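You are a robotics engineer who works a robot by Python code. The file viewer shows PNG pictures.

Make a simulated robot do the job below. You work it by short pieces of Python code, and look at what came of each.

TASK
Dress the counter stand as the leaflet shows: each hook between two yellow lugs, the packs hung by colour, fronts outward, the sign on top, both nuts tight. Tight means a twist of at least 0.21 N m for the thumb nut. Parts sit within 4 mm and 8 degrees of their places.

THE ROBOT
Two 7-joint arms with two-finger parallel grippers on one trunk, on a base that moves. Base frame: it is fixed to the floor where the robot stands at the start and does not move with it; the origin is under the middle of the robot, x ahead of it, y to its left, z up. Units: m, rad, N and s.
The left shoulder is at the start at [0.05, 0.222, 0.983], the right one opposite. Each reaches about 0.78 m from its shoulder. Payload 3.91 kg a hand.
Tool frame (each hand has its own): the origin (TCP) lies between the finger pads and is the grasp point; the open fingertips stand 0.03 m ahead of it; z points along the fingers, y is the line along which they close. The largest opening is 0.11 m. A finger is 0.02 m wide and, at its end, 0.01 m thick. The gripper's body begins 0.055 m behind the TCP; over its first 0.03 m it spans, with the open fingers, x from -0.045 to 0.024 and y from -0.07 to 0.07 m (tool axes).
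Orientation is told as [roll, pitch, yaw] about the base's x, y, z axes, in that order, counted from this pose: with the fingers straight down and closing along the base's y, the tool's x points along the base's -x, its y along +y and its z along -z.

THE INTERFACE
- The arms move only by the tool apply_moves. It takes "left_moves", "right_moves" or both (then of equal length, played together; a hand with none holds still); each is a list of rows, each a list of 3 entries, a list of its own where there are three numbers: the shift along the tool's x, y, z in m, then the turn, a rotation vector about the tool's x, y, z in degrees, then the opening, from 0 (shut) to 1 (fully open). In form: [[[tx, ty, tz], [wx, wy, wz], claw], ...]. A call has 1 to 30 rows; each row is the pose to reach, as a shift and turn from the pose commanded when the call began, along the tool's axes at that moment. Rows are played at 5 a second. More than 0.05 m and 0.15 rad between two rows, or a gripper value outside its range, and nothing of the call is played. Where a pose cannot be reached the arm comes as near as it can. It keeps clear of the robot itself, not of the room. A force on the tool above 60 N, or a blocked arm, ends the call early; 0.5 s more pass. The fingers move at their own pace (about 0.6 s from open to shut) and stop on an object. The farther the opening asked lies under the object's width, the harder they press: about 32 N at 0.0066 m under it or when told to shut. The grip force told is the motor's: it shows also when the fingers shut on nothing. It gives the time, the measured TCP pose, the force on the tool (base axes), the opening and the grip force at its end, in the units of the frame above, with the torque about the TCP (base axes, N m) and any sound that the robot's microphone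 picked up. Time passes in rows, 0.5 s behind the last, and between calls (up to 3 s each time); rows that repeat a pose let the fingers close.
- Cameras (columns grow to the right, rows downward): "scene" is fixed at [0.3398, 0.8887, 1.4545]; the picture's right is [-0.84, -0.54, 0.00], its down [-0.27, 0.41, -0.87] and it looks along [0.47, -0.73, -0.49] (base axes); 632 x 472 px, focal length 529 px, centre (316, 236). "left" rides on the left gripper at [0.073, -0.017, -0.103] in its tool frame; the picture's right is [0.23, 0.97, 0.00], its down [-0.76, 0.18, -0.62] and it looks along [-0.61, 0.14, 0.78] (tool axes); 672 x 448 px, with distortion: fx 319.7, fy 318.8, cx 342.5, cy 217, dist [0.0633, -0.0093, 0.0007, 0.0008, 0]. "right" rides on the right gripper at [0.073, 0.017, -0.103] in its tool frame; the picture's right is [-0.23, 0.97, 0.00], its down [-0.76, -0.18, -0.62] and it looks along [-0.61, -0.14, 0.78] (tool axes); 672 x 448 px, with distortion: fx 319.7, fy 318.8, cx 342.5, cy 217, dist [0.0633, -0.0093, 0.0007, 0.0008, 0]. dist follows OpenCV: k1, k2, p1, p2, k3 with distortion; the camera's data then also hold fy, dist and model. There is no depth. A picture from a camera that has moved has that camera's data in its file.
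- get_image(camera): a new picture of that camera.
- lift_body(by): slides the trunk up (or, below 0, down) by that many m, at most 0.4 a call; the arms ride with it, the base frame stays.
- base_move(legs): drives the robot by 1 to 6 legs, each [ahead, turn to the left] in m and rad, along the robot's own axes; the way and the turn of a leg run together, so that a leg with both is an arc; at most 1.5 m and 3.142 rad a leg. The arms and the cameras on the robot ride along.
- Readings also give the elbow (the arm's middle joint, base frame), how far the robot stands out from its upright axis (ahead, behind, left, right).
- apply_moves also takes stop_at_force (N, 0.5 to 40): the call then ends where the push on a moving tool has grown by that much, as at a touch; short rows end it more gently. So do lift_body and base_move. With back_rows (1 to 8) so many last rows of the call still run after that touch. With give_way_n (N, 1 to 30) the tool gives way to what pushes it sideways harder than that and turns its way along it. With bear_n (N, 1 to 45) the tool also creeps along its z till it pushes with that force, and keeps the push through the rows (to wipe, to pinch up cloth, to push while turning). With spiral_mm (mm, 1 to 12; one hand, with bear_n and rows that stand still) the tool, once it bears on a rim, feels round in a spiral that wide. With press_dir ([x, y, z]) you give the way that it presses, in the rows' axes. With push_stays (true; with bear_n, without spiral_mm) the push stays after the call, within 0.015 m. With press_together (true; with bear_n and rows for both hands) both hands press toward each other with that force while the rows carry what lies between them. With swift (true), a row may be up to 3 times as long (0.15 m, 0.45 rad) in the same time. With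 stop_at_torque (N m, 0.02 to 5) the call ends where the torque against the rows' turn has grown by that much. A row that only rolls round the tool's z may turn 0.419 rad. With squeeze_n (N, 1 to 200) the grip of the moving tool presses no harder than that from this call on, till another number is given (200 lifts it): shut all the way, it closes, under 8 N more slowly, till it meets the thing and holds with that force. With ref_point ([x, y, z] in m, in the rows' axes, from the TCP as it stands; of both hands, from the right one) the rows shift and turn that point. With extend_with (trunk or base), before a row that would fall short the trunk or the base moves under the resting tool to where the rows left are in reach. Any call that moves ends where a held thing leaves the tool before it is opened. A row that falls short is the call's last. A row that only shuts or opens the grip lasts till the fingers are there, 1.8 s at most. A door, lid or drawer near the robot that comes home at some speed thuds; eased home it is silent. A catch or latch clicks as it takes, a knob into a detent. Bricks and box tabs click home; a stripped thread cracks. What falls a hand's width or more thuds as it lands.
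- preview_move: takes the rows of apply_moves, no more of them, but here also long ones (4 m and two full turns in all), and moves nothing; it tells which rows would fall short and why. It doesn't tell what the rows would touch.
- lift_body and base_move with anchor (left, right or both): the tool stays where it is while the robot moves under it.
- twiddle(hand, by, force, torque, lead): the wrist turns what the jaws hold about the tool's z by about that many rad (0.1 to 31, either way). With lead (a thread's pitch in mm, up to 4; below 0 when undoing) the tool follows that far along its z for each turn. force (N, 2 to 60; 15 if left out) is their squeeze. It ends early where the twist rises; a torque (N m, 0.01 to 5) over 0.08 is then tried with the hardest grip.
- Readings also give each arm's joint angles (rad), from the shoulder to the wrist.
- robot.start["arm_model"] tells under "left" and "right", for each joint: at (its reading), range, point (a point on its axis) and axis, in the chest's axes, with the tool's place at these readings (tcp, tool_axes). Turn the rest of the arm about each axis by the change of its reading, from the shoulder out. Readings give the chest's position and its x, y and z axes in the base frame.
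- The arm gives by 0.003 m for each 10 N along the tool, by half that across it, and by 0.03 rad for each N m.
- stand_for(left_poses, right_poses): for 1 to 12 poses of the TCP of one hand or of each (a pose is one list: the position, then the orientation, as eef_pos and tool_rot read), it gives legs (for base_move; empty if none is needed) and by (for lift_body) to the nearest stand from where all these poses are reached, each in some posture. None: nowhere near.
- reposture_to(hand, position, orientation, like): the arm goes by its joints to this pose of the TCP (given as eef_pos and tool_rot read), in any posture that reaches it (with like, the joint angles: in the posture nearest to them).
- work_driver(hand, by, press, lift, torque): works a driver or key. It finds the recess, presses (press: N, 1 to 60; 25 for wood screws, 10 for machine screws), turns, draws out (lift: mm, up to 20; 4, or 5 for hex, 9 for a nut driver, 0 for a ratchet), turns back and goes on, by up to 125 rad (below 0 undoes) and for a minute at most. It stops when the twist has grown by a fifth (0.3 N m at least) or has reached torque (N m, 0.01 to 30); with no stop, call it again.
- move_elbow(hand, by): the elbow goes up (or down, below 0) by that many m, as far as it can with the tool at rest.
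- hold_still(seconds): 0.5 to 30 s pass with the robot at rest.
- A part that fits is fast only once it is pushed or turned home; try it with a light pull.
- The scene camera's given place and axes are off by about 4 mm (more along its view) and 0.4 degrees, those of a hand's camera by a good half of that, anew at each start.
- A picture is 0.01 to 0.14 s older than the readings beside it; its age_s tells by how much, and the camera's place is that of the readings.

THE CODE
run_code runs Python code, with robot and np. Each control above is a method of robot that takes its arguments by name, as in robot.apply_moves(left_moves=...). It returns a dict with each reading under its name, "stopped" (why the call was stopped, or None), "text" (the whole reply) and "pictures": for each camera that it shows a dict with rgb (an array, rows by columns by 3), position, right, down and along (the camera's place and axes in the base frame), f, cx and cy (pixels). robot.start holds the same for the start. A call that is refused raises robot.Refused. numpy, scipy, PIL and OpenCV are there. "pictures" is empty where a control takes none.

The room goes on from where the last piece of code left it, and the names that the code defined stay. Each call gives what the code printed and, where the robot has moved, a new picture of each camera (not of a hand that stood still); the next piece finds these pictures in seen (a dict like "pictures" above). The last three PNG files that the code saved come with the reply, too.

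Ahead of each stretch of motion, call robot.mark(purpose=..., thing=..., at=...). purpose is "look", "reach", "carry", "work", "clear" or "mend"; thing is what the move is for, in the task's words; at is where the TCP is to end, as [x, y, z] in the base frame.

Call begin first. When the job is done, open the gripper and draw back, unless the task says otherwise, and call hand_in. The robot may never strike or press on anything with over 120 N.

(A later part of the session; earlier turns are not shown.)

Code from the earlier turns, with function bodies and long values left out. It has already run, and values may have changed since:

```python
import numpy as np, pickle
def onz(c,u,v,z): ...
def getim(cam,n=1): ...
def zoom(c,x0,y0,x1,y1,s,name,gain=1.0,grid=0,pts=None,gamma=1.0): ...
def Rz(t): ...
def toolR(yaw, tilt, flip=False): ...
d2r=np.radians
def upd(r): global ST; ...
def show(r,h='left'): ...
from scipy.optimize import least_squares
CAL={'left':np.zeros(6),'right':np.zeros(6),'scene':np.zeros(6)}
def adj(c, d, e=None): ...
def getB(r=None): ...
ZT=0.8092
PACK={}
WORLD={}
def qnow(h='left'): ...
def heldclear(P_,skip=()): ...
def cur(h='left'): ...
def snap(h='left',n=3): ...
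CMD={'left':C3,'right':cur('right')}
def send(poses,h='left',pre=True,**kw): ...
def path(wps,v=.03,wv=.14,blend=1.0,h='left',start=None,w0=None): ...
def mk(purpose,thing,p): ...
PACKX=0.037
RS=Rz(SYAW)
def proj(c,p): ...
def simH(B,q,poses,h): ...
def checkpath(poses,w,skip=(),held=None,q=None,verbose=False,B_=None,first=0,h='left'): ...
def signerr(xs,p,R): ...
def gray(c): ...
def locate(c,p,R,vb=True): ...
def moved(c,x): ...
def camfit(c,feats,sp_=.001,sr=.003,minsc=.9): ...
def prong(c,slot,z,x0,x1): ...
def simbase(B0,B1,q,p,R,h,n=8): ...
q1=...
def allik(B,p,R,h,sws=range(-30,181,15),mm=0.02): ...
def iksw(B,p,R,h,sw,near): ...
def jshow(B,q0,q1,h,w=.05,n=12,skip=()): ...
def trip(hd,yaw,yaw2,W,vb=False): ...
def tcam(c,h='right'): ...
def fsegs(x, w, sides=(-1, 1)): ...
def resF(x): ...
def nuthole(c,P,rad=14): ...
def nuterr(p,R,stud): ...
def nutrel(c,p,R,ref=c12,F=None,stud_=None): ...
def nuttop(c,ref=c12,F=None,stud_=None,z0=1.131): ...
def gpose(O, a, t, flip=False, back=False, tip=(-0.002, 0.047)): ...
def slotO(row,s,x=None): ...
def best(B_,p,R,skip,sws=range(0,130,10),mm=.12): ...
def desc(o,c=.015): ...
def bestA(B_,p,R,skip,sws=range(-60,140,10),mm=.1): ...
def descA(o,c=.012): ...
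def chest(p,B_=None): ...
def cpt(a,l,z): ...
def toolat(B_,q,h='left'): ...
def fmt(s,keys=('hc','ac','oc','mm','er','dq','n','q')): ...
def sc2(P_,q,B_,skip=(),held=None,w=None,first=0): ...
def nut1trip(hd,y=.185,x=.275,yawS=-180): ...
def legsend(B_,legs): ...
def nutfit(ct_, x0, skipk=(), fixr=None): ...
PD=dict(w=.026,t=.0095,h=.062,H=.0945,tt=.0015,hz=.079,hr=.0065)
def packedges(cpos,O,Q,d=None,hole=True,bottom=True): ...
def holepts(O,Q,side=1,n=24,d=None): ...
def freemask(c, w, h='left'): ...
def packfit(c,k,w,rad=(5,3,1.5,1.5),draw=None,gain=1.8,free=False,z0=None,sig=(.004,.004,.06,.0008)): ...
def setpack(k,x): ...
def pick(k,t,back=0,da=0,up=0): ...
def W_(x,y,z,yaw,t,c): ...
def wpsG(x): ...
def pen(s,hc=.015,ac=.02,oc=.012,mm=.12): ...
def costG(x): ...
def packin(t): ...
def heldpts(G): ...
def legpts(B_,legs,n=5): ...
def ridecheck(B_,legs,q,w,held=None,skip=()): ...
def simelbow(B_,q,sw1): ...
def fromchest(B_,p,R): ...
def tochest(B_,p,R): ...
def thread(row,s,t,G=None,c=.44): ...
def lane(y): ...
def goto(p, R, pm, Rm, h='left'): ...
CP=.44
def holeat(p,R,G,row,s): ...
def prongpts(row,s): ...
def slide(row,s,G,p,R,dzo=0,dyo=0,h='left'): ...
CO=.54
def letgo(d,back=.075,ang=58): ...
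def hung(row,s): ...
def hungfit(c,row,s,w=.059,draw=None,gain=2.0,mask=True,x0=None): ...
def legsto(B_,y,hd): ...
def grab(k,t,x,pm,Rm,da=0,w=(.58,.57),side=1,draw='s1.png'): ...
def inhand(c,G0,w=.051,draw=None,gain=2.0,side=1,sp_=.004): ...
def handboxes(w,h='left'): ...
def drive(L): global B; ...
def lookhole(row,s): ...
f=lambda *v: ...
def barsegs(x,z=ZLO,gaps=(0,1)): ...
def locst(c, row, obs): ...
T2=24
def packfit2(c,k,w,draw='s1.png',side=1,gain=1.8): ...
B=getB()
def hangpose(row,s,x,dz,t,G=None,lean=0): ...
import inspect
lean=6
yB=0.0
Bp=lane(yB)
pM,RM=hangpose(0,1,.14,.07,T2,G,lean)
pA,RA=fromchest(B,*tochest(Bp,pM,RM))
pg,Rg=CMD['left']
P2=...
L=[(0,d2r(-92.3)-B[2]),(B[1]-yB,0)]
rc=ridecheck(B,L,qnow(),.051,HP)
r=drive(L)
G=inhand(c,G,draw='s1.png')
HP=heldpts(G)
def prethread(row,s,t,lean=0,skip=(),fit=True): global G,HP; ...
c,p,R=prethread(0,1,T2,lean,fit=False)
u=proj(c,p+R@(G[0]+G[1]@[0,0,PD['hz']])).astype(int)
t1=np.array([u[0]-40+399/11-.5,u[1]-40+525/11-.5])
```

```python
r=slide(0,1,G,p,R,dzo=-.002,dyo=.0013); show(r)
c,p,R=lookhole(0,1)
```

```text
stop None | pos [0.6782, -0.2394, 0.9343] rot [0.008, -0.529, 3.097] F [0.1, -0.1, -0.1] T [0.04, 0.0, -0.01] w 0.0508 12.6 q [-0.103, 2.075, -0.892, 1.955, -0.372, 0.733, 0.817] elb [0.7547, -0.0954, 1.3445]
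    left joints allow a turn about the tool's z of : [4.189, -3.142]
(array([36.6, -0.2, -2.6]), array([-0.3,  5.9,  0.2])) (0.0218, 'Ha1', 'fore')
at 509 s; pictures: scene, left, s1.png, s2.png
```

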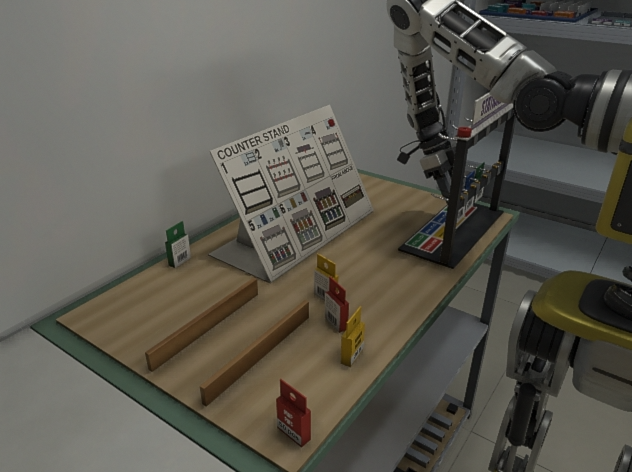

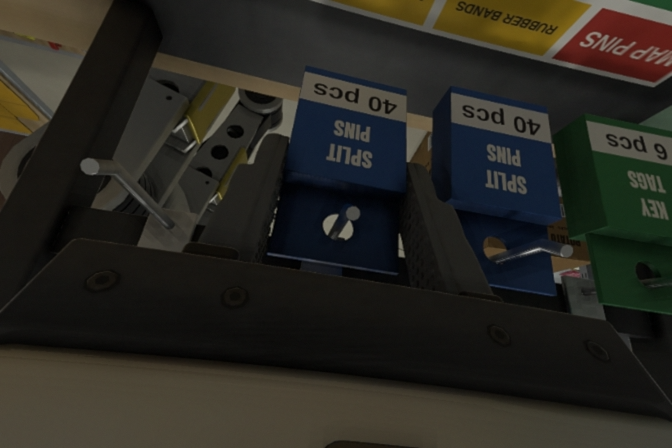

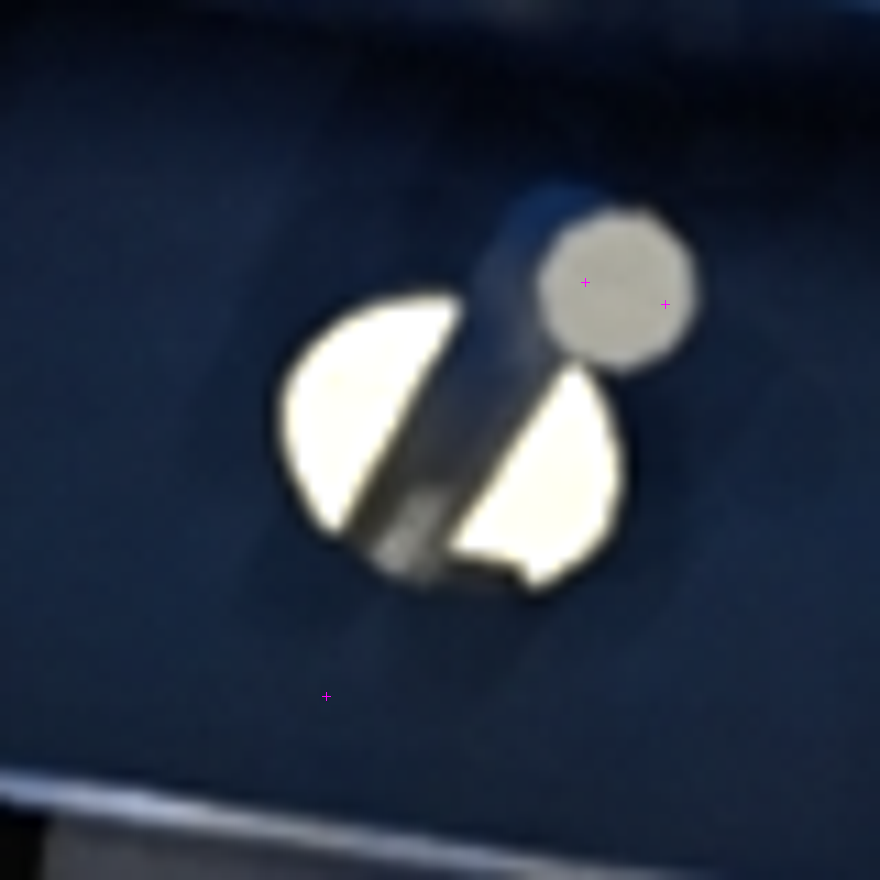

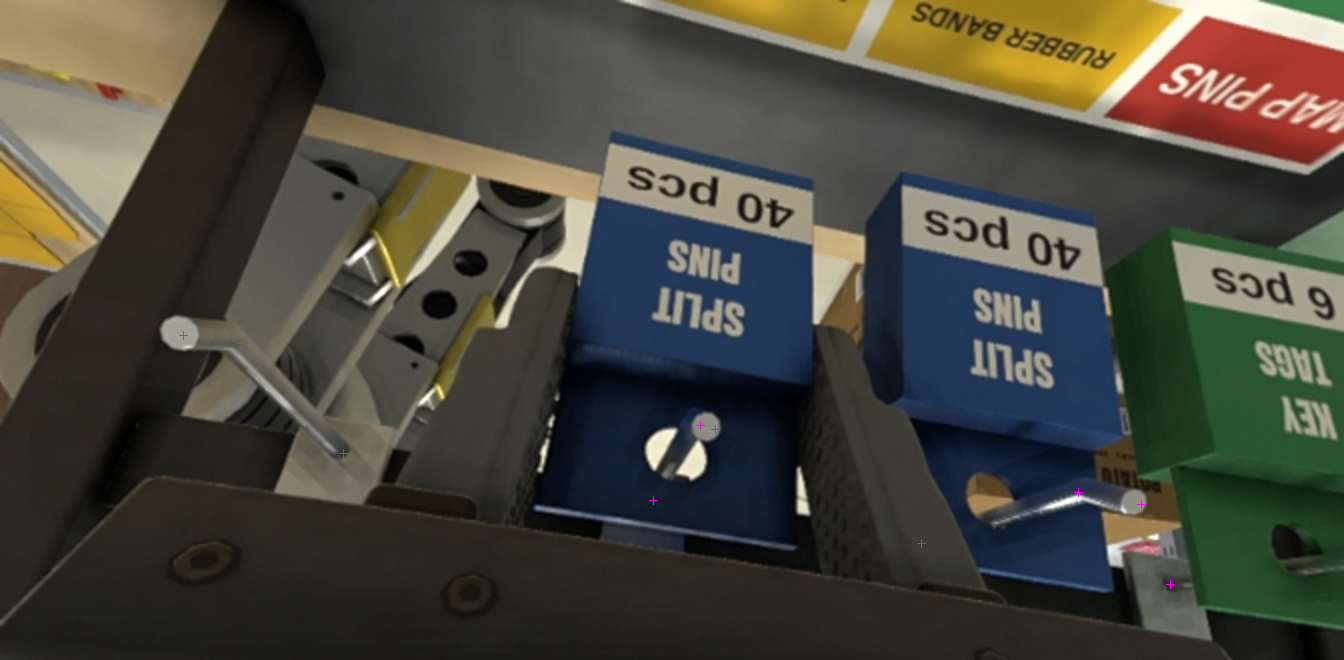

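```python
W=WORLD['leaf']; print(W.shape,W.min(0),W.max(0))
```

```text
(1750, 3) [ 0.893 -0.265  0.81 ] [1.071 0.165 1.08 ]
at 509 s; pictures: none, as the robot has not moved
```

```python
cs=adj(getim('scene',8),CAL['scene'])
W=WORLD['leaf']; 
zoom(cs,140,90,400,300,4.5,'s1.png',gain=1.4,pts=proj(cs,np.vstack([W[::7],WORLD['Pg2'][::9]])))
zoom(cs,140,90,400,300,4.5,'s2.png',gain=1.4,grid=20)
```

```text
at 509 s; pictures: s1.png, s2.png
```

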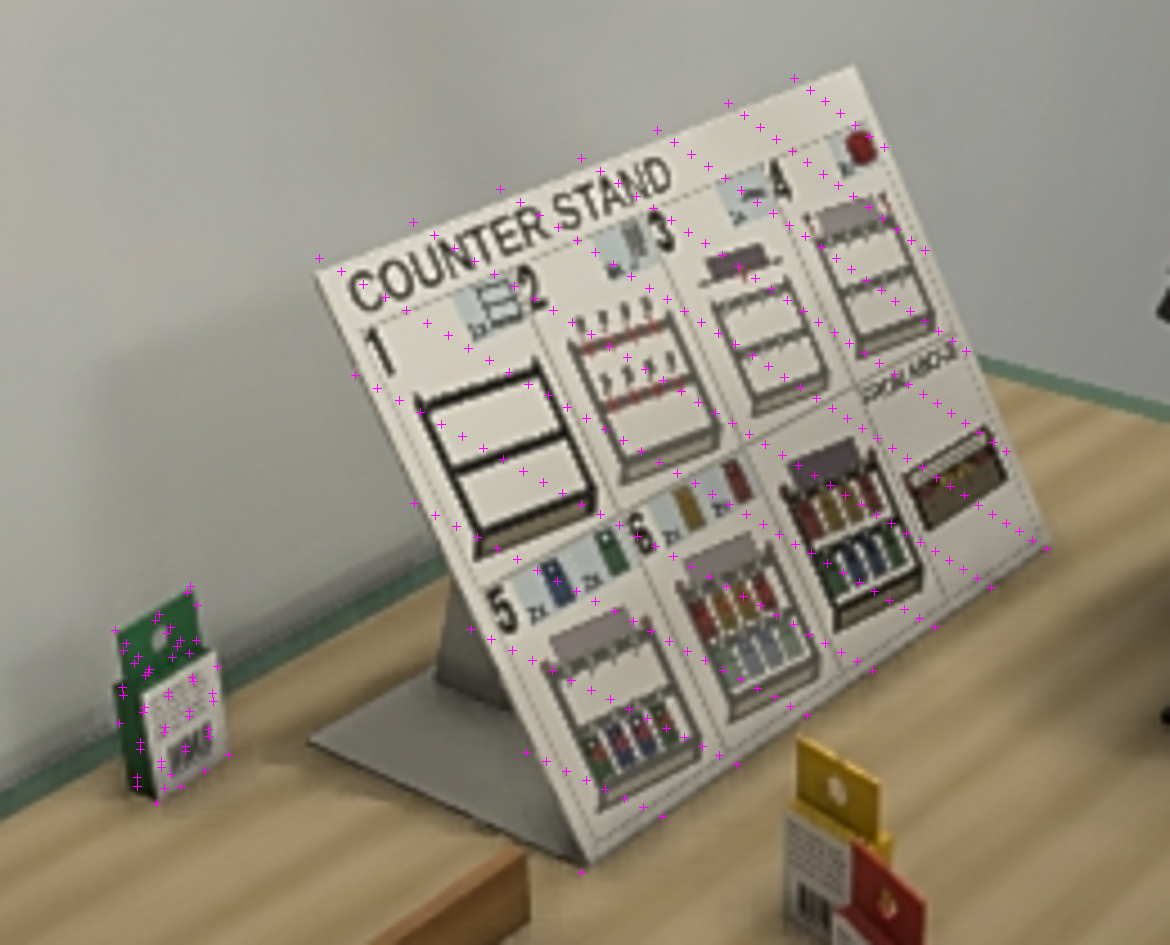

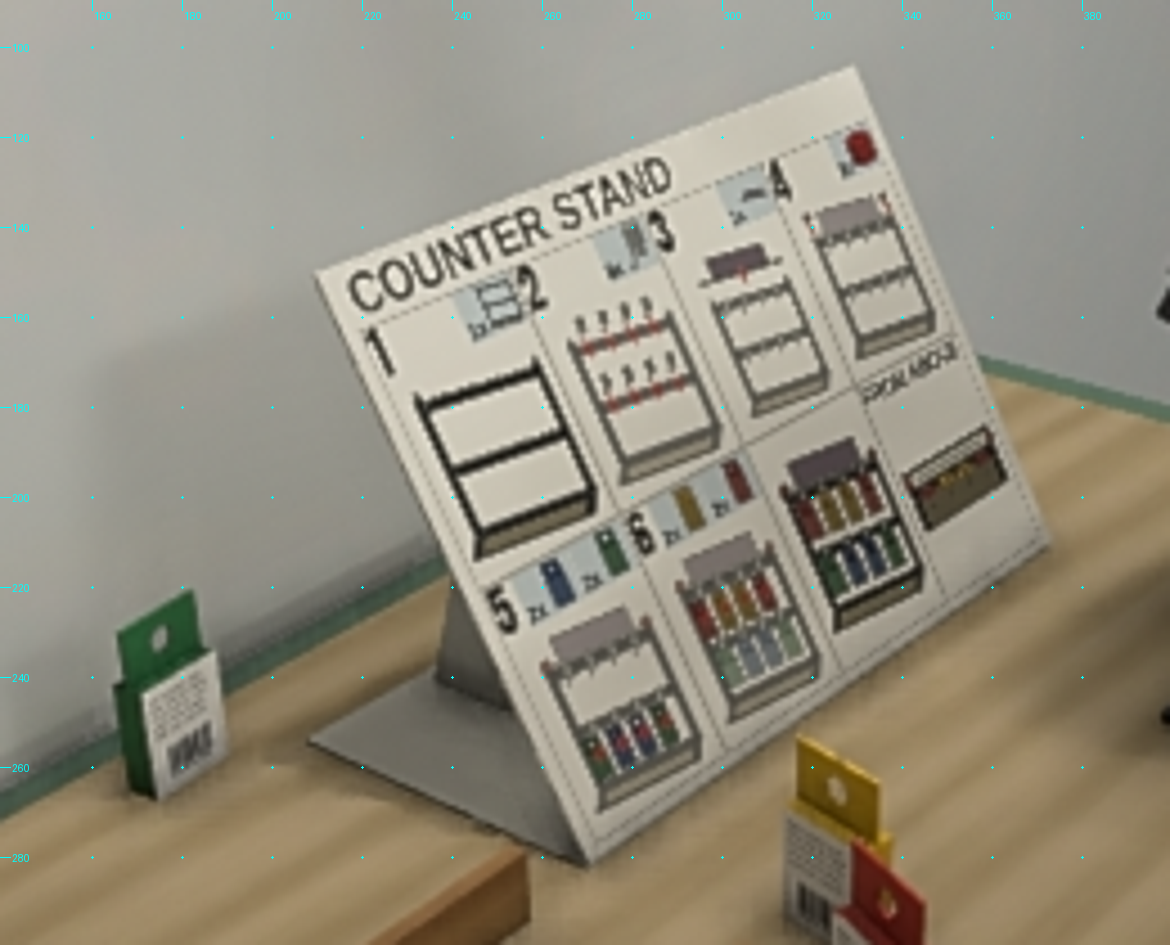

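```python
px=lambda X,Y:np.array([140+X/4.5-.5,90+Y/4.5-.5])
BL,TL,TR,BR,FB,ST=px(590,866),px(316,270),px(856,66),px(1052,545),px(308,741),px(436,682)
def f(x):
    x0,y0,a,Wd,Hh,t=x; u=np.array([-np.sin(a),np.cos(a),0]); n=np.array([np.cos(a),np.sin(a),0]); up=n*np.sin(t)+np.array([0,0,np.cos(t)])
    b=np.array([x0,y0,ZT+.001]); return np.array([b,b+up*Hh,b+up*Hh-u*Wd,b-u*Wd])
s=least_squares(lambda x:(proj(cs,f(x))-np.array([BL,TL,TR,BR])).ravel(),[.921,.165,-.06,.42,.3,.5],x_scale=.01); print(s.x,np.round(s.fun,1)); LF=f(s.x); print(np.round(LF,4))
print(onz(cs,FB,ZT+.002),onz(cs,ST,ZT+.003))
```

```text
[ 0.9211  0.1585 -0.0689  0.4209  0.3041  0.5176] [-0.1 -0.1  0.1  0.2 -0.1 -0.2  0.1  0.1]
[[ 0.9211  0.1585  0.8102]
 [ 1.0712  0.1481  1.0744]
 [ 1.0422 -0.2717  1.0744]
 [ 0.8921 -0.2614  0.8102]]
Traceback (most recent call last):
  File "code195", line 7, in <module>
    print(onz(cs,FB,ZT+.002),onz(cs,ST,ZT+.003))
          ~~~^^^^^^^^^^^^^^^
TypeError: onz() missing 1 required positional argument: 'z'
at 509 s; pictures: none, as the robot has not moved
```

```python
print(onz(cs,*FB,ZT+.002),onz(cs,*ST,ZT+.003))
```

```text
[1.1096 0.1493 0.8112] [1.0925 0.068  0.8122]
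at 509 s; pictures: none, as the robot has not moved
```

```python
def quad(a,b,d,st=.006):
    n1=int(np.linalg.norm(b-a)/st)+2; n2=int(np.linalg.norm(d-a)/st)+2
    return np.array([a+(b-a)*i+(d-a)*j for i in np.linspace(0,1,n1) for j in np.linspace(0,1,n2)])
u_=(LF[3]-LF[0])/np.linalg.norm(LF[3]-LF[0])
edge=np.linspace(LF[0],LF[1],100)
WORLD['leaf']=np.vstack([quad(LF[0],LF[1],LF[3],.01),edge,edge+[.003,0,-.002],np.linspace(LF[1],LF[2],100),quad(np.array([1.0925,.068,.812]),np.array([1.04,.072,1.01]),np.array([1.0925,.068,.812])+u_*.26,.015)])
WORLD['foot']=quad(np.array([.925,.16,.813]),np.array([1.11,.149,.813]),np.array([.925,.16,.813])+u_*.1,.008)
WORLD['Pb2']=hung(0,1)
def pickb(k,t,back=0,da=0,up=0,tip=(.005,.042)):
    x_,y_,a=PACK[k]; p,R=gpose([x_,y_,ZT],a+d2r(da),d2r(t),tip=tip); return p-R[:,2]*back+[0,0,up],R
LG=letgo(RS@[0,.0008,-.002],back=.1)
q1=checkpath(LG,None,skip=('Pb2',))[-1]; print(LG[-1][0])
for hd in(-60,-68,-75):
  Bt,*rest=ridecheck(B,legsto(B,.224,hd),q1,CO*.11); print(hd,rest,np.round(toolat(Bt,q1)[0],3))
  for t in(-30,-35,-40,-45,-50):
    for da in(0,-10,-18):
        pg,Rg=pickb('g2',t,da=da); pa,Ra=pickb('g2',t,.07,da=da)
        P_=path([(pa+[-.05,.03,.02],Ra,.6),(pa,Ra,.6),(pg,Rg,.6)],v=.035,wv=.148,start=toolat(Bt,q1),w0=CO)
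        s_=sc2(P_,q1,Bt,skip=('Pg2',)); s2=sc2(P_[-3:],simH(Bt,q1,P_[:-3],'left')[-1],Bt,skip=('Pg2',),first=0)
        print(' ',t,da,fmt(s_),'| end',round(s2['hc'],3),round(s2['ac'],3))
```

```text
Traceback (most recent call last):
  File "code197", line 12, in <module>
    q1=checkpath(LG,None,skip=('Pb2',))[-1]; print(LG[-1][0])
       ~~~~~~~~~^^^^^^^^^^^^^^^^^^^^^^^
  File "code88", line 28, in checkpath
    B_=B_ or getB(); qs=simH(B_,qnow(h) if q is None else q,poses,h); bh=ba=bo=(9,); mm=9; er=0
             ~~~~^^
  File "code19", line 9, in getB
    r=r or ST; p=r['chest position']; a=np.array(r['chest axes']); return (p[0],p[1],np.arctan2(a[0][1],a[0][0]),p[2])
                 ~^^^^^^^^^^^^^^^^^^
IndexError: only integers, slices (`:`), ellipsis (`...`), numpy.newaxis (`None`) and integer or boolean arrays are valid indices
at 509 s; pictures: none, as the robot has not moved
```

```python
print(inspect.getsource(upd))
import types,dis
def gl(co):
    o={i.argval for i in dis.get_instructions(co) if i.opname=='LOAD_GLOBAL'}
    for k in co.co_consts:
        if isinstance(k,types.CodeType): o|=gl(k)
    return o
used={}
for n_,fn in list(globals().items()):
    if isinstance(fn,types.FunctionType) and fn.__globals__ is globals():
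        for g_ in gl(fn.__code__): used.setdefault(g_,[]).append(n_)
for g_ in ['ST','BL','TL','TR','BR','FB','f','s','px','W','u','edge','quad','LF','cs','u_','LG','t1','sh','lean','L','rc','qs','n']: print(g_,used.get(g_))
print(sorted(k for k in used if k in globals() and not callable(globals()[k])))
print(r['clock'])
```

```text
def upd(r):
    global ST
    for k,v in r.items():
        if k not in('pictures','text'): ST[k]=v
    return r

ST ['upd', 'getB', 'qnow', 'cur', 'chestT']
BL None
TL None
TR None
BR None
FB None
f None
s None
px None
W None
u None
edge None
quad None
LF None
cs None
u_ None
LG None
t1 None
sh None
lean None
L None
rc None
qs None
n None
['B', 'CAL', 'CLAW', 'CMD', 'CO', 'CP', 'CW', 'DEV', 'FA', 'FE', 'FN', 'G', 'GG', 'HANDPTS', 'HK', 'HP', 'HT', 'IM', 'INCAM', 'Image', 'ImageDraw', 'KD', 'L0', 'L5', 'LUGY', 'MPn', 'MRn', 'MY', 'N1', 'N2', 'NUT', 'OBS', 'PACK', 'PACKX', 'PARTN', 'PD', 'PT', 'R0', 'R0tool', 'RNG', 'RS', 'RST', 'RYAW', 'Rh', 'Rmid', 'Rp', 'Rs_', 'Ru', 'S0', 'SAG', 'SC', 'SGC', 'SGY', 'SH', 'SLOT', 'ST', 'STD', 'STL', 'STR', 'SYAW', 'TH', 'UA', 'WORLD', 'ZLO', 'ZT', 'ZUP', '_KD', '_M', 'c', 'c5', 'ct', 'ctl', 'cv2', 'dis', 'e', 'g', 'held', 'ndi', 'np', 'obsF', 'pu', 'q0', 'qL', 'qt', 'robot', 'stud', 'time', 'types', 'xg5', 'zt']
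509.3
at 509 s; pictures: none, as the robot has not moved
```

```python
ST={}; upd(r); print(getB(),qnow(),cur('left')[0],cur('right')[0])
q1=checkpath(LG,None,skip=('Pb2',))[-1]; print(LG[-1][0])
for hd in(-60,-68,-75):
  Bt,*rest=ridecheck(B,legsto(B,.224,hd),q1,CO*.11); print(hd,rest,np.round(toolat(Bt,q1)[0],3))
  for t in(-30,-35,-40,-45,-50):
    for da in(0,-10,-18):
        pg,Rg=pickb('g2',t,da=da); pa,Ra=pickb('g2',t,.07,da=da)
        P_=path([(pa+[-.05,.03,.02],Ra,.6),(pa,Ra,.6),(pg,Rg,.6)],v=.035,wv=.148,start=toolat(Bt,q1),w0=CO)
        s_=sc2(P_,q1,Bt,skip=('Pg2',)); s2=sc2(P_[-3:],simH(Bt,q1,P_[:-3],'left')[-1],Bt,skip=('Pg2',),first=0)
        print(' ',t,da,fmt(s_),'| end',round(s2['hc'],3),round(s2['ac'],3))
```

```text
-0.372  0.733  0.817] [ 0.6782 -0.2394  0.9343] [ 0.0679 -0.2805  1.3274]
rows 7 hand (0.0026, 'Pb1', 'fin+', 1) arm (0.0246, 'Ha1', 'fore', 0) held (9,) margin 0.40 short 0.000 end sw 29 [ 0.01  2.17 -0.97  1.67 -0.29  1.11  0.69]
[ 0.7655 -0.244   1.0047]
-60 [(0.0506, 'Ha0', 'box'), (0.1081, 'nutL', 'upper'), (9,)] [0.829 0.283 1.005]
  -30 0 {'hc': 0.0, 'ac': 0.04, 'oc': 9, 'mm': 0.0, 'er': 0.064, 'dq': 3.662, 'n': 12, 'q': [-1.152, 2.286, -0.342, 1.065, 2.862, -0.268, -2.698]} | end 0.0 0.04
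  -30 -10 {'hc': 0.015, 'ac': 0.022, 'oc': 9, 'mm': 0.0, 'er': 0.676, 'dq': 3.206, 'n': 13, 'q': [1.361, 0.714, 2.414, 0.484, 1.173, 0.612, -0.332]} | end 0.015 0.022
  -30 -18 {'hc': 0.025, 'ac': 0.019, 'oc': 9, 'mm': 0.0, 'er': 0.192, 'dq': 3.937, 'n': 13, 'q': [2.967, 2.566, -2.523, 1.302, -2.862, 1.009, 0.26]} | end 0.025 0.019
  -35 0 {'hc': 0.0, 'ac': 0.046, 'oc': 9, 'mm': 0.0, 'er': 0.945, 'dq': 4.112, 'n': 13, 'q': [2.967, -0.401, 2.566, 0.41, -2.862, -2.007, 3.002]} | end 0.0 0.046
  -35 -10 {'hc': 0.014, 'ac': 0.064, 'oc': 9, 'mm': 0.0, 'er': 0.084, 'dq': 2.252, 'n': 13, 'q': [-0.846, 1.786, 0.016, 1.278, -2.242, 0.443, 1.477]} | end 0.013 0.065
  -35 -18 {'hc': 0.027, 'ac': 0.042, 'oc': 9, 'mm': 0.0, 'er': 0.808, 'dq': 5.725, 'n': 13, 'q': [1.239, 0.977, -2.566, 0.321, 2.862, -0.481, 2.912]} | end 0.027 0.042
  -40 0 {'hc': 0.0, 'ac': 0.007, 'oc': 9, 'mm': 0.006, 'er': 0.0, 'dq': 1.904, 'n': 13, 'q': [0.607, 1.075, -0.639, 0.763, 0.709, -0.787, -2.225]} | end 0.0 0.007
  -40 -10 {'hc': 0.014, 'ac': 0.07, 'oc': 9, 'mm': 0.0, 'er': 0.532, 'dq': 2.937, 'n': 14, 'q': [-0.931, 2.566, -1.694, 0.92, 0.625, 0.516, 0.699]} | end 0.014 0.07
  -40 -18 {'hc': 0.027, 'ac': 0.074, 'oc': 9, 'mm': 0.0, 'er': 0.048, 'dq': 3.655, 'n': 14, 'q': [-1.114, 2.08, -0.17, 1.123, 2.646, -0.005, -3.002]} | end 0.027 0.074
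  -45 0 {'hc': 0.0, 'ac': 0.009, 'oc': 9, 'mm': 0.005, 'er': 0.0, 'dq': 1.554, 'n': 14, 'q': [0.406, 0.928, -0.124, 0.847, 0.335, -0.825, -2.285]} | end 0.0 0.009
  -45 -10 {'hc': 0.014, 'ac': 0.064, 'oc': 9, 'mm': 0.0, 'er': 0.055, 'dq': 2.628, 'n': 14, 'q': [-1.152, 2.236, -0.353, 1.198, 2.862, 0.161, -2.877]} | end 0.014 0.064
  -45 -18 {'hc': 0.028, 'ac': 0.05, 'oc': 9, 'mm': 0.004, 'er': 0.02, 'dq': 2.518, 'n': 14, 'q': [0.276, 0.945, 0.062, 0.859, 0.666, -0.679, -2.847]} | end 0.028 0.05
  -50 0 {'hc': 0.0, 'ac': 0.032, 'oc': 9, 'mm': 0.0, 'er': 0.7, 'dq': 2.195, 'n': 14, 'q': [2.967, 2.422, -2.566, 1.443, 0.176, -0.957, -2.428]} | end 0.0 0.032
  -50 -10 {'hc': 0.014, 'ac': 0.082, 'oc': 9, 'mm': 0.0, 'er': 0.063, 'dq': 2.895, 'n': 15, 'q': [-1.148, 2.232, -0.387, 1.24, 2.862, 0.292, -2.869]} | end 0.014 0.082
  -50 -18 {'hc': 0.029, 'ac': 0.054, 'oc': 9, 'mm': 0.001, 'er': 0.011, 'dq': 2.109, 'n': 15, 'q': [0.244, 0.788, 0.358, 0.915, 0.468, -0.658, -2.976]} | end 0.029 0.054
-68 [(0.0506, 'Ha0', 'box'), (0.1081, 'nutL', 'upper'), (9,)] [0.831 0.206 1.005]
  -30 0 {'hc': 0.0, 'ac': 0.024, 'oc': 9, 'mm': 0.0, 'er': 0.281, 'dq': 4.061, 'n': 12, 'q': [2.967, 1.845, -2.566, 0.035, 1.464, -0.858, 2.633]} | end 0.0 0.024
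  -30 -10 {'hc': 0.014, 'ac': 0.034, 'oc': 9, 'mm': 0.02, 'er': 0.062, 'dq': 4.05, 'n': 12, 'q': [2.947, 1.467, 2.484, 1.125, 1.677, -0.426, -2.385]} | end 0.014 0.034
  -30 -18 {'hc': 0.025, 'ac': 0.047, 'oc': 9, 'mm': 0.0, 'er': 1.104, 'dq': 4.099, 'n': 13, 'q': [2.967, -0.401, -2.566, 1.449, -1.515, -2.007, -1.825]} | end 0.025 0.047
  -35 0 {'hc': 0.0, 'ac': 0.022, 'oc': 9, 'mm': 0.0, 'er': 0.948, 'dq': 2.386, 'n': 12, 'q': [-1.093, 0.533, -2.566, 0.288, -2.862, -2.007, 0.392]} | end 0.0 0.022
  -35 -10 {'hc': 0.014, 'ac': 0.025, 'oc': 9, 'mm': 0.104, 'er': 0.0, 'dq': 3.118, 'n': 13, 'q': [0.264, 1.316, -0.574, 0.787, 1.244, -0.639, -2.535]} | end 0.013 0.025
  -35 -18 {'hc': 0.027, 'ac': 0.041, 'oc': 9, 'mm': 0.237, 'er': 0.0, 'dq': 1.22, 'n': 13, 'q': [0.305, 1.358, -0.729, 0.764, -1.614, 0.544, 0.329]} | end 0.027 0.041
  -40 0 {'hc': 0.0, 'ac': 0.027, 'oc': 9, 'mm': 0.0, 'er': 0.053, 'dq': 4.326, 'n': 13, 'q': [-1.058, 2.143, -0.525, 1.228, -2.831, 0.084, 3.002]} | end 0.0 0.027
  -40 -10 {'hc': 0.014, 'ac': 0.047, 'oc': 9, 'mm': 0.0, 'er': 0.029, 'dq': 3.675, 'n': 13, 'q': [-1.109, 2.003, -0.338, 1.085, 2.862, 0.02, -2.996]} | end 0.013 0.047
  -40 -18 {'hc': 0.027, 'ac': 0.062, 'oc': 9, 'mm': 0.029, 'er': 0.082, 'dq': 0.383, 'n': 14, 'q': [-1.123, 1.92, -0.298, 0.902, -1.066, -0.042, 0.773]} | end 0.027 0.062
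  -45 0 {'hc': 0.0, 'ac': 0.033, 'oc': 9, 'mm': 0.0, 'er': 0.387, 'dq': 4.116, 'n': 13, 'q': [2.967, 1.411, -2.566, 0.872, 1.001, -1.241, -2.576]} | end 0.0 0.033
  -45 -10 {'hc': 0.014, 'ac': 0.032, 'oc': 9, 'mm': 0.0, 'er': 0.0, 'dq': 2.124, 'n': 14, 'q': [0.718, 1.443, -1.464, 0.961, 0.923, -0.353, -1.808]} | end 0.014 0.032
  -45 -18 {'hc': 0.028, 'ac': 0.044, 'oc': 9, 'mm': 0.126, 'er': 0.007, 'dq': 2.655, 'n': 14, 'q': [-0.184, 1.254, -0.098, 0.952, 0.811, -0.491, -2.276]} | end 0.028 0.043
  -50 0 {'hc': 0.0, 'ac': 0.035, 'oc': 9, 'mm': 0.0, 'er': 0.214, 'dq': 2.472, 'n': 14, 'q': [0.391, 2.095, -1.188, 1.465, 1.517, -0.527, -3.002]} | end 0.0 0.035
  -50 -10 {'hc': 0.013, 'ac': 0.034, 'oc': 9, 'mm': 0.002, 'er': 0.0, 'dq': 1.929, 'n': 14, 'q': [-0.151, 1.306, -0.281, 1.011, 0.563, -0.466, -1.837]} | end 0.013 0.034
  -50 -18 {'hc': 0.029, 'ac': 0.054, 'oc': 9, 'mm': 0.037, 'er': 0.0, 'dq': 2.191, 'n': 15, 'q': [-0.153, 1.385, -0.442, 0.986, 0.667, -0.264, -1.866]} | end 0.029 0.054
-75 [(0.0506, 'Ha0', 'box'), (0.1081, 'nutL', 'upper'), (9,)] [0.825 0.138 1.005]
  -30 0 {'hc': 0.0, 'ac': 0.016, 'oc': 9, 'mm': 0.233, 'er': 0.111, 'dq': 0.805, 'n': 12, 'q': [-0.919, 2.019, -0.465, 1.081, -0.045, 0.165, -0.003]} | end 0.0 0.015
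  -30 -10 {'hc': 0.014, 'ac': 0.022, 'oc': 9, 'mm': 0.375, 'er': 0.0, 'dq': 0.523, 'n': 12, 'q': [-0.161, 1.408, -0.342, 0.697, -1.492, 0.629, 0.4]} | end 0.014 0.022
  -30 -18 {'hc': 0.019, 'ac': 0.036, 'oc': 9, 'mm': 0.382, 'er': 0.0, 'dq': 0.256, 'n': 12, 'q': [0.177, 1.477, -0.948, 0.665, -0.997, 0.524, 0.045]} | end 0.025 0.036
  -35 0 {'hc': 0.0, 'ac': 0.015, 'oc': 9, 'mm': 0.001, 'er': 0.044, 'dq': 0.336, 'n': 12, 'q': [-1.151, 1.836, -0.242, 0.839, -1.031, 0.209, 0.97]} | end 0.0 0.015
  -35 -10 {'hc': 0.013, 'ac': 0.025, 'oc': 9, 'mm': 0.355, 'er': 0.0, 'dq': 0.682, 'n': 12, 'q': [-0.394, 1.484, -0.335, 0.828, -1.486, 0.436, 0.607]} | end 0.013 0.025
  -35 -18 {'hc': 0.026, 'ac': 0.041, 'oc': 9, 'mm': 0.364, 'er': 0.0, 'dq': 0.231, 'n': 13, 'q': [0.071, 1.535, -0.983, 0.798, -0.946, 0.33, 0.121]} | end 0.027 0.041
  -40 0 {'hc': 0.0, 'ac': 0.015, 'oc': 9, 'mm': 0.005, 'er': 0.016, 'dq': 2.55, 'n': 13, 'q': [-1.146, 1.636, 0.136, 0.934, 1.299, -0.36, -1.751]} | end 0.0 0.015
  -40 -10 {'hc': 0.014, 'ac': 0.029, 'oc': 9, 'mm': 0.006, 'er': 0.0, 'dq': 0.851, 'n': 13, 'q': [-1.146, 1.666, 0.0, 0.924, -1.468, 0.152, 0.984]} | end 0.014 0.029
  -40 -18 {'hc': 0.024, 'ac': 0.045, 'oc': 9, 'mm': 0.344, 'er': 0.0, 'dq': 0.363, 'n': 13, 'q': [-0.367, 1.566, -0.637, 0.892, -1.042, 0.158, 0.289]} | end 0.026 0.045
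  -45 0 {'hc': 0.0, 'ac': 0.022, 'oc': 9, 'mm': 0.018, 'er': 0.029, 'dq': 1.936, 'n': 13, 'q': [-1.134, 1.496, 0.368, 1.007, 0.905, -0.484, -1.63]} | end 0.0 0.022
  -45 -10 {'hc': 0.014, 'ac': 0.032, 'oc': 9, 'mm': 0.004, 'er': 0.0, 'dq': 1.066, 'n': 13, 'q': [-1.147, 1.727, -0.149, 0.992, 0.289, -0.12, -0.637]} | end 0.013 0.032
  -45 -18 {'hc': 0.02, 'ac': 0.05, 'oc': 9, 'mm': 0.211, 'er': 0.0, 'dq': 0.711, 'n': 14, 'q': [-0.941, 1.619, -0.219, 0.96, -0.389, -0.041, -0.229]} | end 0.028 0.05
  -50 0 {'hc': 0.0, 'ac': 0.011, 'oc': 9, 'mm': 0.012, 'er': 0.0, 'dq': 1.492, 'n': 14, 'q': [-0.598, 1.418, -0.105, 1.039, 0.558, -0.528, -1.403]} | end 0.0 0.011
  -50 -10 {'hc': 0.013, 'ac': 0.034, 'oc': 9, 'mm': 0.005, 'er': 0.0, 'dq': 0.989, 'n': 14, 'q': [-1.147, 1.643, -0.027, 1.04, 0.128, -0.257, -0.621]} | end 0.013 0.035
  -50 -18 {'hc': 0.021, 'ac': 0.054, 'oc': 9, 'mm': 0.31, 'er': 0.0, 'dq': 0.366, 'n': 14, 'q': [-0.495, 1.58, -0.634, 1.006, -0.422, -0.17, -0.249]} | end 0.029 0.054
at 509 s; pictures: none, as the robot has not moved
```

```python
def g2path(Bt,q,t,da,start=None):
    pg,Rg=pickb('g2',t,da=da); yw=np.degrees(PACK['g2'][2])+180+da
    A=path([W_(.93,.262,1.0,yw-4,0,.7),(pg+[-.085,.04,.04],toolR(d2r(yw-3),d2r(t)),.75),(pg+[-.045,.015,.015],Rg,.75)],v=[.035,.035,.025],wv=.14,start=start or toolat(Bt,q),w0=CO)
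    C=path([(pg+[-.015,.006,.004],Rg,.75),(pg,Rg,.62)],v=[.018,.012],start=A[-1][:2],w0=.75)
    return A,C
for hd in(-66,-70,-74,-78):
  Bt,*rest=ridecheck(B,legsto(B,.224,hd),q1,CO*.11)
  for t in(-25,-30,-35):
    for da in(-4,-8):
        A,C=g2path(Bt,q1,t,da); s_=sc2(A+C,q1,Bt,skip=('Pg2',))
        print(hd,t,da,fmt(s_,('hc','ac','mm','er','dq','n')),np.round(s_['q'],2))
```

```text
-66 -25 -4 {'hc': 0.015, 'ac': 0.01, 'mm': 0.0, 'er': 0.841, 'dq': 3.488, 'n': 16} [ 1.03  0.81  1.56  0.34  2.12  0.93 -0.09]
-66 -25 -8 {'hc': 0.019, 'ac': 0.044, 'mm': 0.0, 'er': 0.167, 'dq': 4.104, 'n': 16} [ 2.97  2.   -2.57  0.58  1.12 -0.97  3.  ]
-66 -30 -4 {'hc': 0.013, 'ac': 0.011, 'mm': 0.0, 'er': 0.053, 'dq': 1.516, 'n': 16} [ 0.46  1.04 -0.02  0.61 -2.44  0.96  0.43]
-66 -30 -8 {'hc': 0.018, 'ac': 0.043, 'mm': 0.0, 'er': 0.107, 'dq': 2.319, 'n': 16} [-0.91  2.1  -0.59  1.18 -2.86 -0.17  2.8 ]
-66 -35 -4 {'hc': 0.012, 'ac': 0.013, 'mm': 0.001, 'er': 0.204, 'dq': 1.491, 'n': 16} [ 0.43  1.24 -0.63  0.76 -2.08  0.73  0.75]
-66 -35 -8 {'hc': 0.018, 'ac': 0.045, 'mm': 0.0, 'er': 0.113, 'dq': 1.847, 'n': 17} [-1.12  2.14 -0.55  0.84 -2.86 -0.31  3.  ]
-70 -25 -4 {'hc': 0.015, 'ac': 0.01, 'mm': 0.013, 'er': 0.059, 'dq': 3.166, 'n': 16} [ 0.5   1.15 -0.22  0.45  0.99 -0.95 -2.81]
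-70 -25 -8 {'hc': 0.019, 'ac': 0.034, 'mm': 0.0, 'er': 0.109, 'dq': 2.735, 'n': 16} [-0.75  2.03 -0.77  1.19 -2.86 -0.28  2.77]
-70 -30 -4 {'hc': 0.013, 'ac': 0.011, 'mm': 0.001, 'er': 0.057, 'dq': 2.145, 'n': 16} [ 0.77  0.73  1.35  0.67 -0.53 -1.01  2.98]
-70 -30 -8 {'hc': 0.018, 'ac': -0.014, 'mm': 0.013, 'er': 0.076, 'dq': 3.018, 'n': 16} [ 0.21  1.23 -0.23  0.67  1.15 -0.82 -2.7 ]
-70 -35 -4 {'hc': 0.012, 'ac': 0.028, 'mm': 0.0, 'er': 0.067, 'dq': 4.718, 'n': 16} [-0.82  1.99 -0.61  1.18  2.86  0.07 -3.  ]
-70 -35 -8 {'hc': 0.018, 'ac': 0.021, 'mm': 0.003, 'er': 0.167, 'dq': 2.346, 'n': 16} [ 1.45  1.39 -2.41  0.81 -1.28  0.37  0.68]
-74 -25 -4 {'hc': 0.015, 'ac': 0.01, 'mm': 0.313, 'er': 0.0, 'dq': 0.398, 'n': 15} [ 0.26  1.27 -0.31  0.5  -1.83  0.88  0.37]
-74 -25 -8 {'hc': 0.019, 'ac': 0.016, 'mm': 0.317, 'er': 0.0, 'dq': 0.223, 'n': 16} [ 0.27  1.31 -0.47  0.49 -1.64  0.83  0.28]
-74 -30 -4 {'hc': 0.013, 'ac': 0.01, 'mm': 0.02, 'er': 0.006, 'dq': 1.095, 'n': 15} [-0.08  1.26  0.01  0.7  -1.99  0.82  0.54]
-74 -30 -8 {'hc': 0.018, 'ac': 0.018, 'mm': 0.058, 'er': 0.029, 'dq': 0.983, 'n': 16} [-0.11  1.33 -0.16  0.7  -1.76  0.73  0.46]
-74 -35 -4 {'hc': 0.012, 'ac': 0.02, 'mm': 0.011, 'er': 0.091, 'dq': 0.985, 'n': 16} [-1.11  1.49  0.48  0.85 -2.06  0.52  1.2 ]
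-74 -35 -8 {'hc': 0.018, 'ac': 0.027, 'mm': 0.013, 'er': 0.019, 'dq': 0.218, 'n': 16} [-1.14  1.82 -0.23  0.89 -0.64  0.16  0.43]
-78 -25 -4 {'hc': 0.015, 'ac': 0.01, 'mm': 0.29, 'er': 0.0, 'dq': 0.152, 'n': 16} [ 0.15  1.42 -0.78  0.51 -1.23  0.72  0.33]
-78 -25 -8 {'hc': 0.019, 'ac': 0.016, 'mm': 0.292, 'er': 0.0, 'dq': 0.148, 'n': 16} [ 0.23  1.44 -0.97  0.51 -1.05  0.69  0.2 ]
-78 -30 -4 {'hc': 0.013, 'ac': 0.011, 'mm': 0.289, 'er': 0.0, 'dq': 0.237, 'n': 16} [-0.33  1.48 -0.43  0.71 -1.29  0.55  0.54]
-78 -30 -8 {'hc': 0.018, 'ac': 0.018, 'mm': 0.291, 'er': 0.0, 'dq': 0.169, 'n': 16} [-0.11  1.52 -0.79  0.71 -1.05  0.49  0.36]
-78 -35 -4 {'hc': 0.012, 'ac': 0.013, 'mm': 0.002, 'er': 0.0, 'dq': 0.296, 'n': 16} [-1.15  1.7  -0.13  0.84 -0.81  0.24  0.55]
-78 -35 -8 {'hc': 0.018, 'ac': 0.021, 'mm': 0.131, 'er': 0.0, 'dq': 0.367, 'n': 16} [-1.02  1.64 -0.16  0.84 -0.84  0.25  0.42]
at 509 s; pictures: none, as the robot has not moved
```

```python
hd=-79; tb=-30; dab=-9
Bt,*rest=ridecheck(B,legsto(B,.224,hd),q1,CO*.11); print(Bt,rest,toolat(Bt,q1)[0])
A,C=g2path(Bt,q1,tb,dab); qs=checkpath(A+C,None,skip=('Pg2',),q=q1,B_=Bt,verbose=True)
pg,Rg=pickb('g2',tb,da=dab); x_,y_,a_=PACK['g2']
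Gb=(Rg.T@(np.array([x_,y_,ZT])-pg),Rg.T@Rz(a_+d2r(dab))); HPb=heldpts(Gb)
for (sx,sy,sa) in((.82,.04,-3),(.83,.05,-3),(.80,.02,-3),(.85,.06,-3)):
    ps,Rs=gpose([sx,sy,ZT],d2r(sa),d2r(tb),tip=(.005,.042))
    D=path([(pg+[-.02,.012,.02],Rg,CP),(pg+[-.085,.05,.06],Rg,CP),(np.array([.92,.26,.99]),Rg,CP),(ps+[0,.03,.12],Rs,CP),(ps+[0,0,.03],Rs,CP),(ps,Rs,CP)],v=[.02,.03,.035,.035,.03,.012],start=(pg,Rg),w0=CP)
    print(sx,sy); q2=checkpath(D,None,skip=('Pg2',),held=HPb,q=qs[-1],B_=Bt)[-1]; print(fmt(sc2(D,qs[-1],Bt,skip=('Pg2',),held=HPb),('dq',)),[heldclear(HPb@R_.T+p_,('Pg2',)) for p_,R_,_ in D[1:-3:2]])
    E=[(*gpose([sx,sy,ZT],d2r(sa),d2r(t_),tip=(.005-.007*(t_-tb)/(32-tb),.042+.005*(t_-tb)/(32-tb))),.62) for t_ in np.linspace(tb,32,9)]
    checkpath(E,None,skip=('Pg2',),q=q2,B_=Bt)
```

```text
(np.float64(0.27715255883053025), np.float64(0.22381184387994651), np.float64(-1.3788101090755203), 1.2164) [(0.0506, 'Ha0', 'box'), (0.1081, 'nutL', 'upper'), (9,)] [0.8178 0.1001 1.0047]
0 [0.838 0.129 1.004] [ 0.05  2.2  -1.06  1.68 -0.33  1.07  0.59] sw26 (0.0726, 'Py1', 'tip-') (0.1359, 'leaf', 'fore') (9,)
1 [0.858 0.157 1.003] [ 0.09  2.23 -1.15  1.68 -0.38  1.01  0.48] sw24 (0.07, 'leaf', 'cam') (0.1375, 'leaf', 'fore') (9,)
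2 [0.877 0.186 1.002] [ 0.13  2.26 -1.24  1.68 -0.43  0.95  0.38] sw22 (0.0713, 'leaf', 'cam') (0.1415, 'leaf', 'fore') (9,)
3 [0.897 0.215 1.001] [ 0.18  2.27 -1.33  1.67 -0.47  0.87  0.28] sw21 (0.0803, 'leaf', 'cam') (0.1487, 'leaf', 'fore') (9,)
4 [0.918 0.242 1.   ] [ 0.23  2.28 -1.41  1.66 -0.51  0.79  0.18] sw20 (0.0885, 'leaf', 'tip+') (0.1576, 'leaf', 'fore') (9,)
5 [0.941 0.256 0.99 ] [ 0.27  2.26 -1.47  1.63 -0.54  0.67  0.13] sw20 (0.0746, 'leaf', 'tip+') (0.1583, 'leaf', 'fore') (9,)
6 [0.969 0.257 0.973] [ 0.27  2.2  -1.5   1.59 -0.56  0.53  0.13] sw19 (0.0549, 'leaf', 'tip+') (0.148, 'leaf', 'fore') (9,)
7 [0.997 0.253 0.953] [ 0.26  2.13 -1.51  1.54 -0.58  0.37  0.15] sw18 (0.0441, 'leaf', 'fin+') (0.1337, 'leaf', 'fore') (9,)
8 [1.025 0.25  0.934] [ 0.23  2.04 -1.52  1.48 -0.6   0.21  0.18] sw16 (0.0419, 'leaf', 'fin+') (0.1181, 'leaf', 'fore') (9,)
9 [1.05  0.243 0.917] [ 0.17  1.95 -1.49  1.38 -0.61  0.13  0.21] sw15 (0.0382, 'leaf', 'fin+') (0.0989, 'leaf', 'fore') (9,)
10 [1.071 0.233 0.903] [ 0.07  1.87 -1.39  1.27 -0.62  0.13  0.26] sw15 (0.0312, 'leaf', 'housing') (0.076, 'leaf', 'fore') (9,)
11 [1.09  0.222 0.891] [-0.04  1.79 -1.25  1.13 -0.67  0.2   0.33] sw16 (0.0213, 'leaf', 'housing') (0.0518, 'leaf', 'fore') (9,)
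12 [1.103 0.218 0.886] [-0.04  1.73 -1.21  1.02 -0.69  0.26  0.31] sw20 (0.0193, 'leaf', 'housing') (0.0412, 'leaf', 'fore') (9,)
13 [1.115 0.214 0.882] [-0.03  1.67 -1.15  0.92 -0.73  0.32  0.29] sw24 (0.0222, 'leaf', 'housing') (0.0324, 'leaf', 'fore') (9,)
14 [1.126 0.21  0.879] [-0.    1.6  -1.1   0.81 -0.79  0.39  0.27] sw29 (0.0297, 'leaf', 'housing') (0.0253, 'leaf', 'fore') (9,)
15 [1.135 0.207 0.876] [ 0.04  1.54 -1.05  0.7  -0.85  0.45  0.25] sw34 (0.0271, 'leaf', 'wrist') (0.0201, 'leaf', 'fore') (9,)
rows 16 hand (0.0193, 'leaf', 'housing', 12) arm (0.0201, 'leaf', 'fore', 15) held (9,) margin 0.28 short 0.000 end sw 34 [ 0.04  1.54 -1.05  0.7  -0.85  0.45  0.25]
0.82 0.04
rows 21 hand (0.0246, 'leaf', 'housing', 0) arm (0.0325, 'leaf', 'fore', 0) held (0.0, 'table', 20) margin 0.00 short 0.000 end sw 18 [-0.89  2.28 -0.27  2.11  0.69 -0.75 -0.27]
{'dq': 0.403} [(0.0257, 'table'), (0.0528, 'table'), (0.0782, 'leaf'), (0.0654, 'railb'), (0.0736, 'leaf'), (0.0462, 'Py1'), (0.0264, 'Py1'), (0.0427, 'Py1'), (0.0435, 'table')]
rows 9 hand (0.0, 'leaf', 'cam', 8) arm (0.0483, 'leaf', 'fore', 8) held (9,) margin 0.14 short 0.000 end sw 81 [-0.12  1.36 -0.2   1.25  1.94 -1.51 -2.21]
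0.83 0.05
rows 20 hand (0.0243, 'leaf', 'housing', 0) arm (0.033, 'leaf', 'fore', 0) held (0.0, 'table', 19) margin 0.00 short 0.000 end sw 16 [-0.86  2.26 -0.32  2.1   0.65 -0.73 -0.27]
{'dq': 0.378} [(0.0265, 'table'), (0.0544, 'table'), (0.0777, 'leaf'), (0.0667, 'railb'), (0.0727, 'leaf'), (0.0435, 'Py1'), (0.0255, 'Py1'), (0.0348, 'Py1')]
rows 9 hand (0.0, 'leaf', 'cam', 8) arm (0.0402, 'leaf', 'fore', 8) held (9,) margin 0.00 short 0.000 end sw -1 [-1.14  2.19 -0.37  1.22  0.2   1.14  0.19]
0.8 0.02
rows 22 hand (0.0247, 'leaf', 'housing', 0) arm (0.0323, 'leaf', 'fore', 0) held (0.0, 'table', 21) margin 0.00 short 0.000 end sw 19 [-0.96  2.34 -0.17  2.12  0.76 -0.78 -0.25]
{'dq': 0.424} [(0.0255, 'table'), (0.0523, 'table'), (0.0783, 'leaf'), (0.065, 'railb'), (0.0746, 'railb'), (0.0455, 'Py1'), (0.0247, 'Py1'), (0.0516, 'Py1'), (0.0667, 'Py1')]
rows 9 hand (0.0149, 'leaf', 'cam', 8) arm (0.0643, 'leaf', 'fore', 8) held (9,) margin 0.06 short 0.000 end sw 45 [-1.09  1.81  0.27  1.31  2.51 -1.17 -2.38]
0.85 0.06
rows 20 hand (0.0216, 'Py1', 'housing', 19) arm (0.0325, 'leaf', 'fore', 0) held (0.0, 'table', 19) margin 0.00 short 0.000 end sw 12 [-0.85  2.27 -0.4   2.07  0.6  -0.65 -0.24]
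{'dq': 0.439} [(0.0258, 'table'), (0.0529, 'table'), (0.0781, 'leaf'), (0.0655, 'railb'), (0.0701, 'leaf'), (0.0538, 'Py1'), (0.0332, 'Py1'), (0.0345, 'Py1')]
rows 9 hand (0.0, 'leaf', 'cam', 7) arm (0.0234, 'leaf', 'fore', 8) held (9,) margin 0.00 short 0.000 end sw 6 [-1.15  2.08 -0.27  1.12  0.05  1.2   0.25]
at 509 s; pictures: none, as the robot has not moved
```

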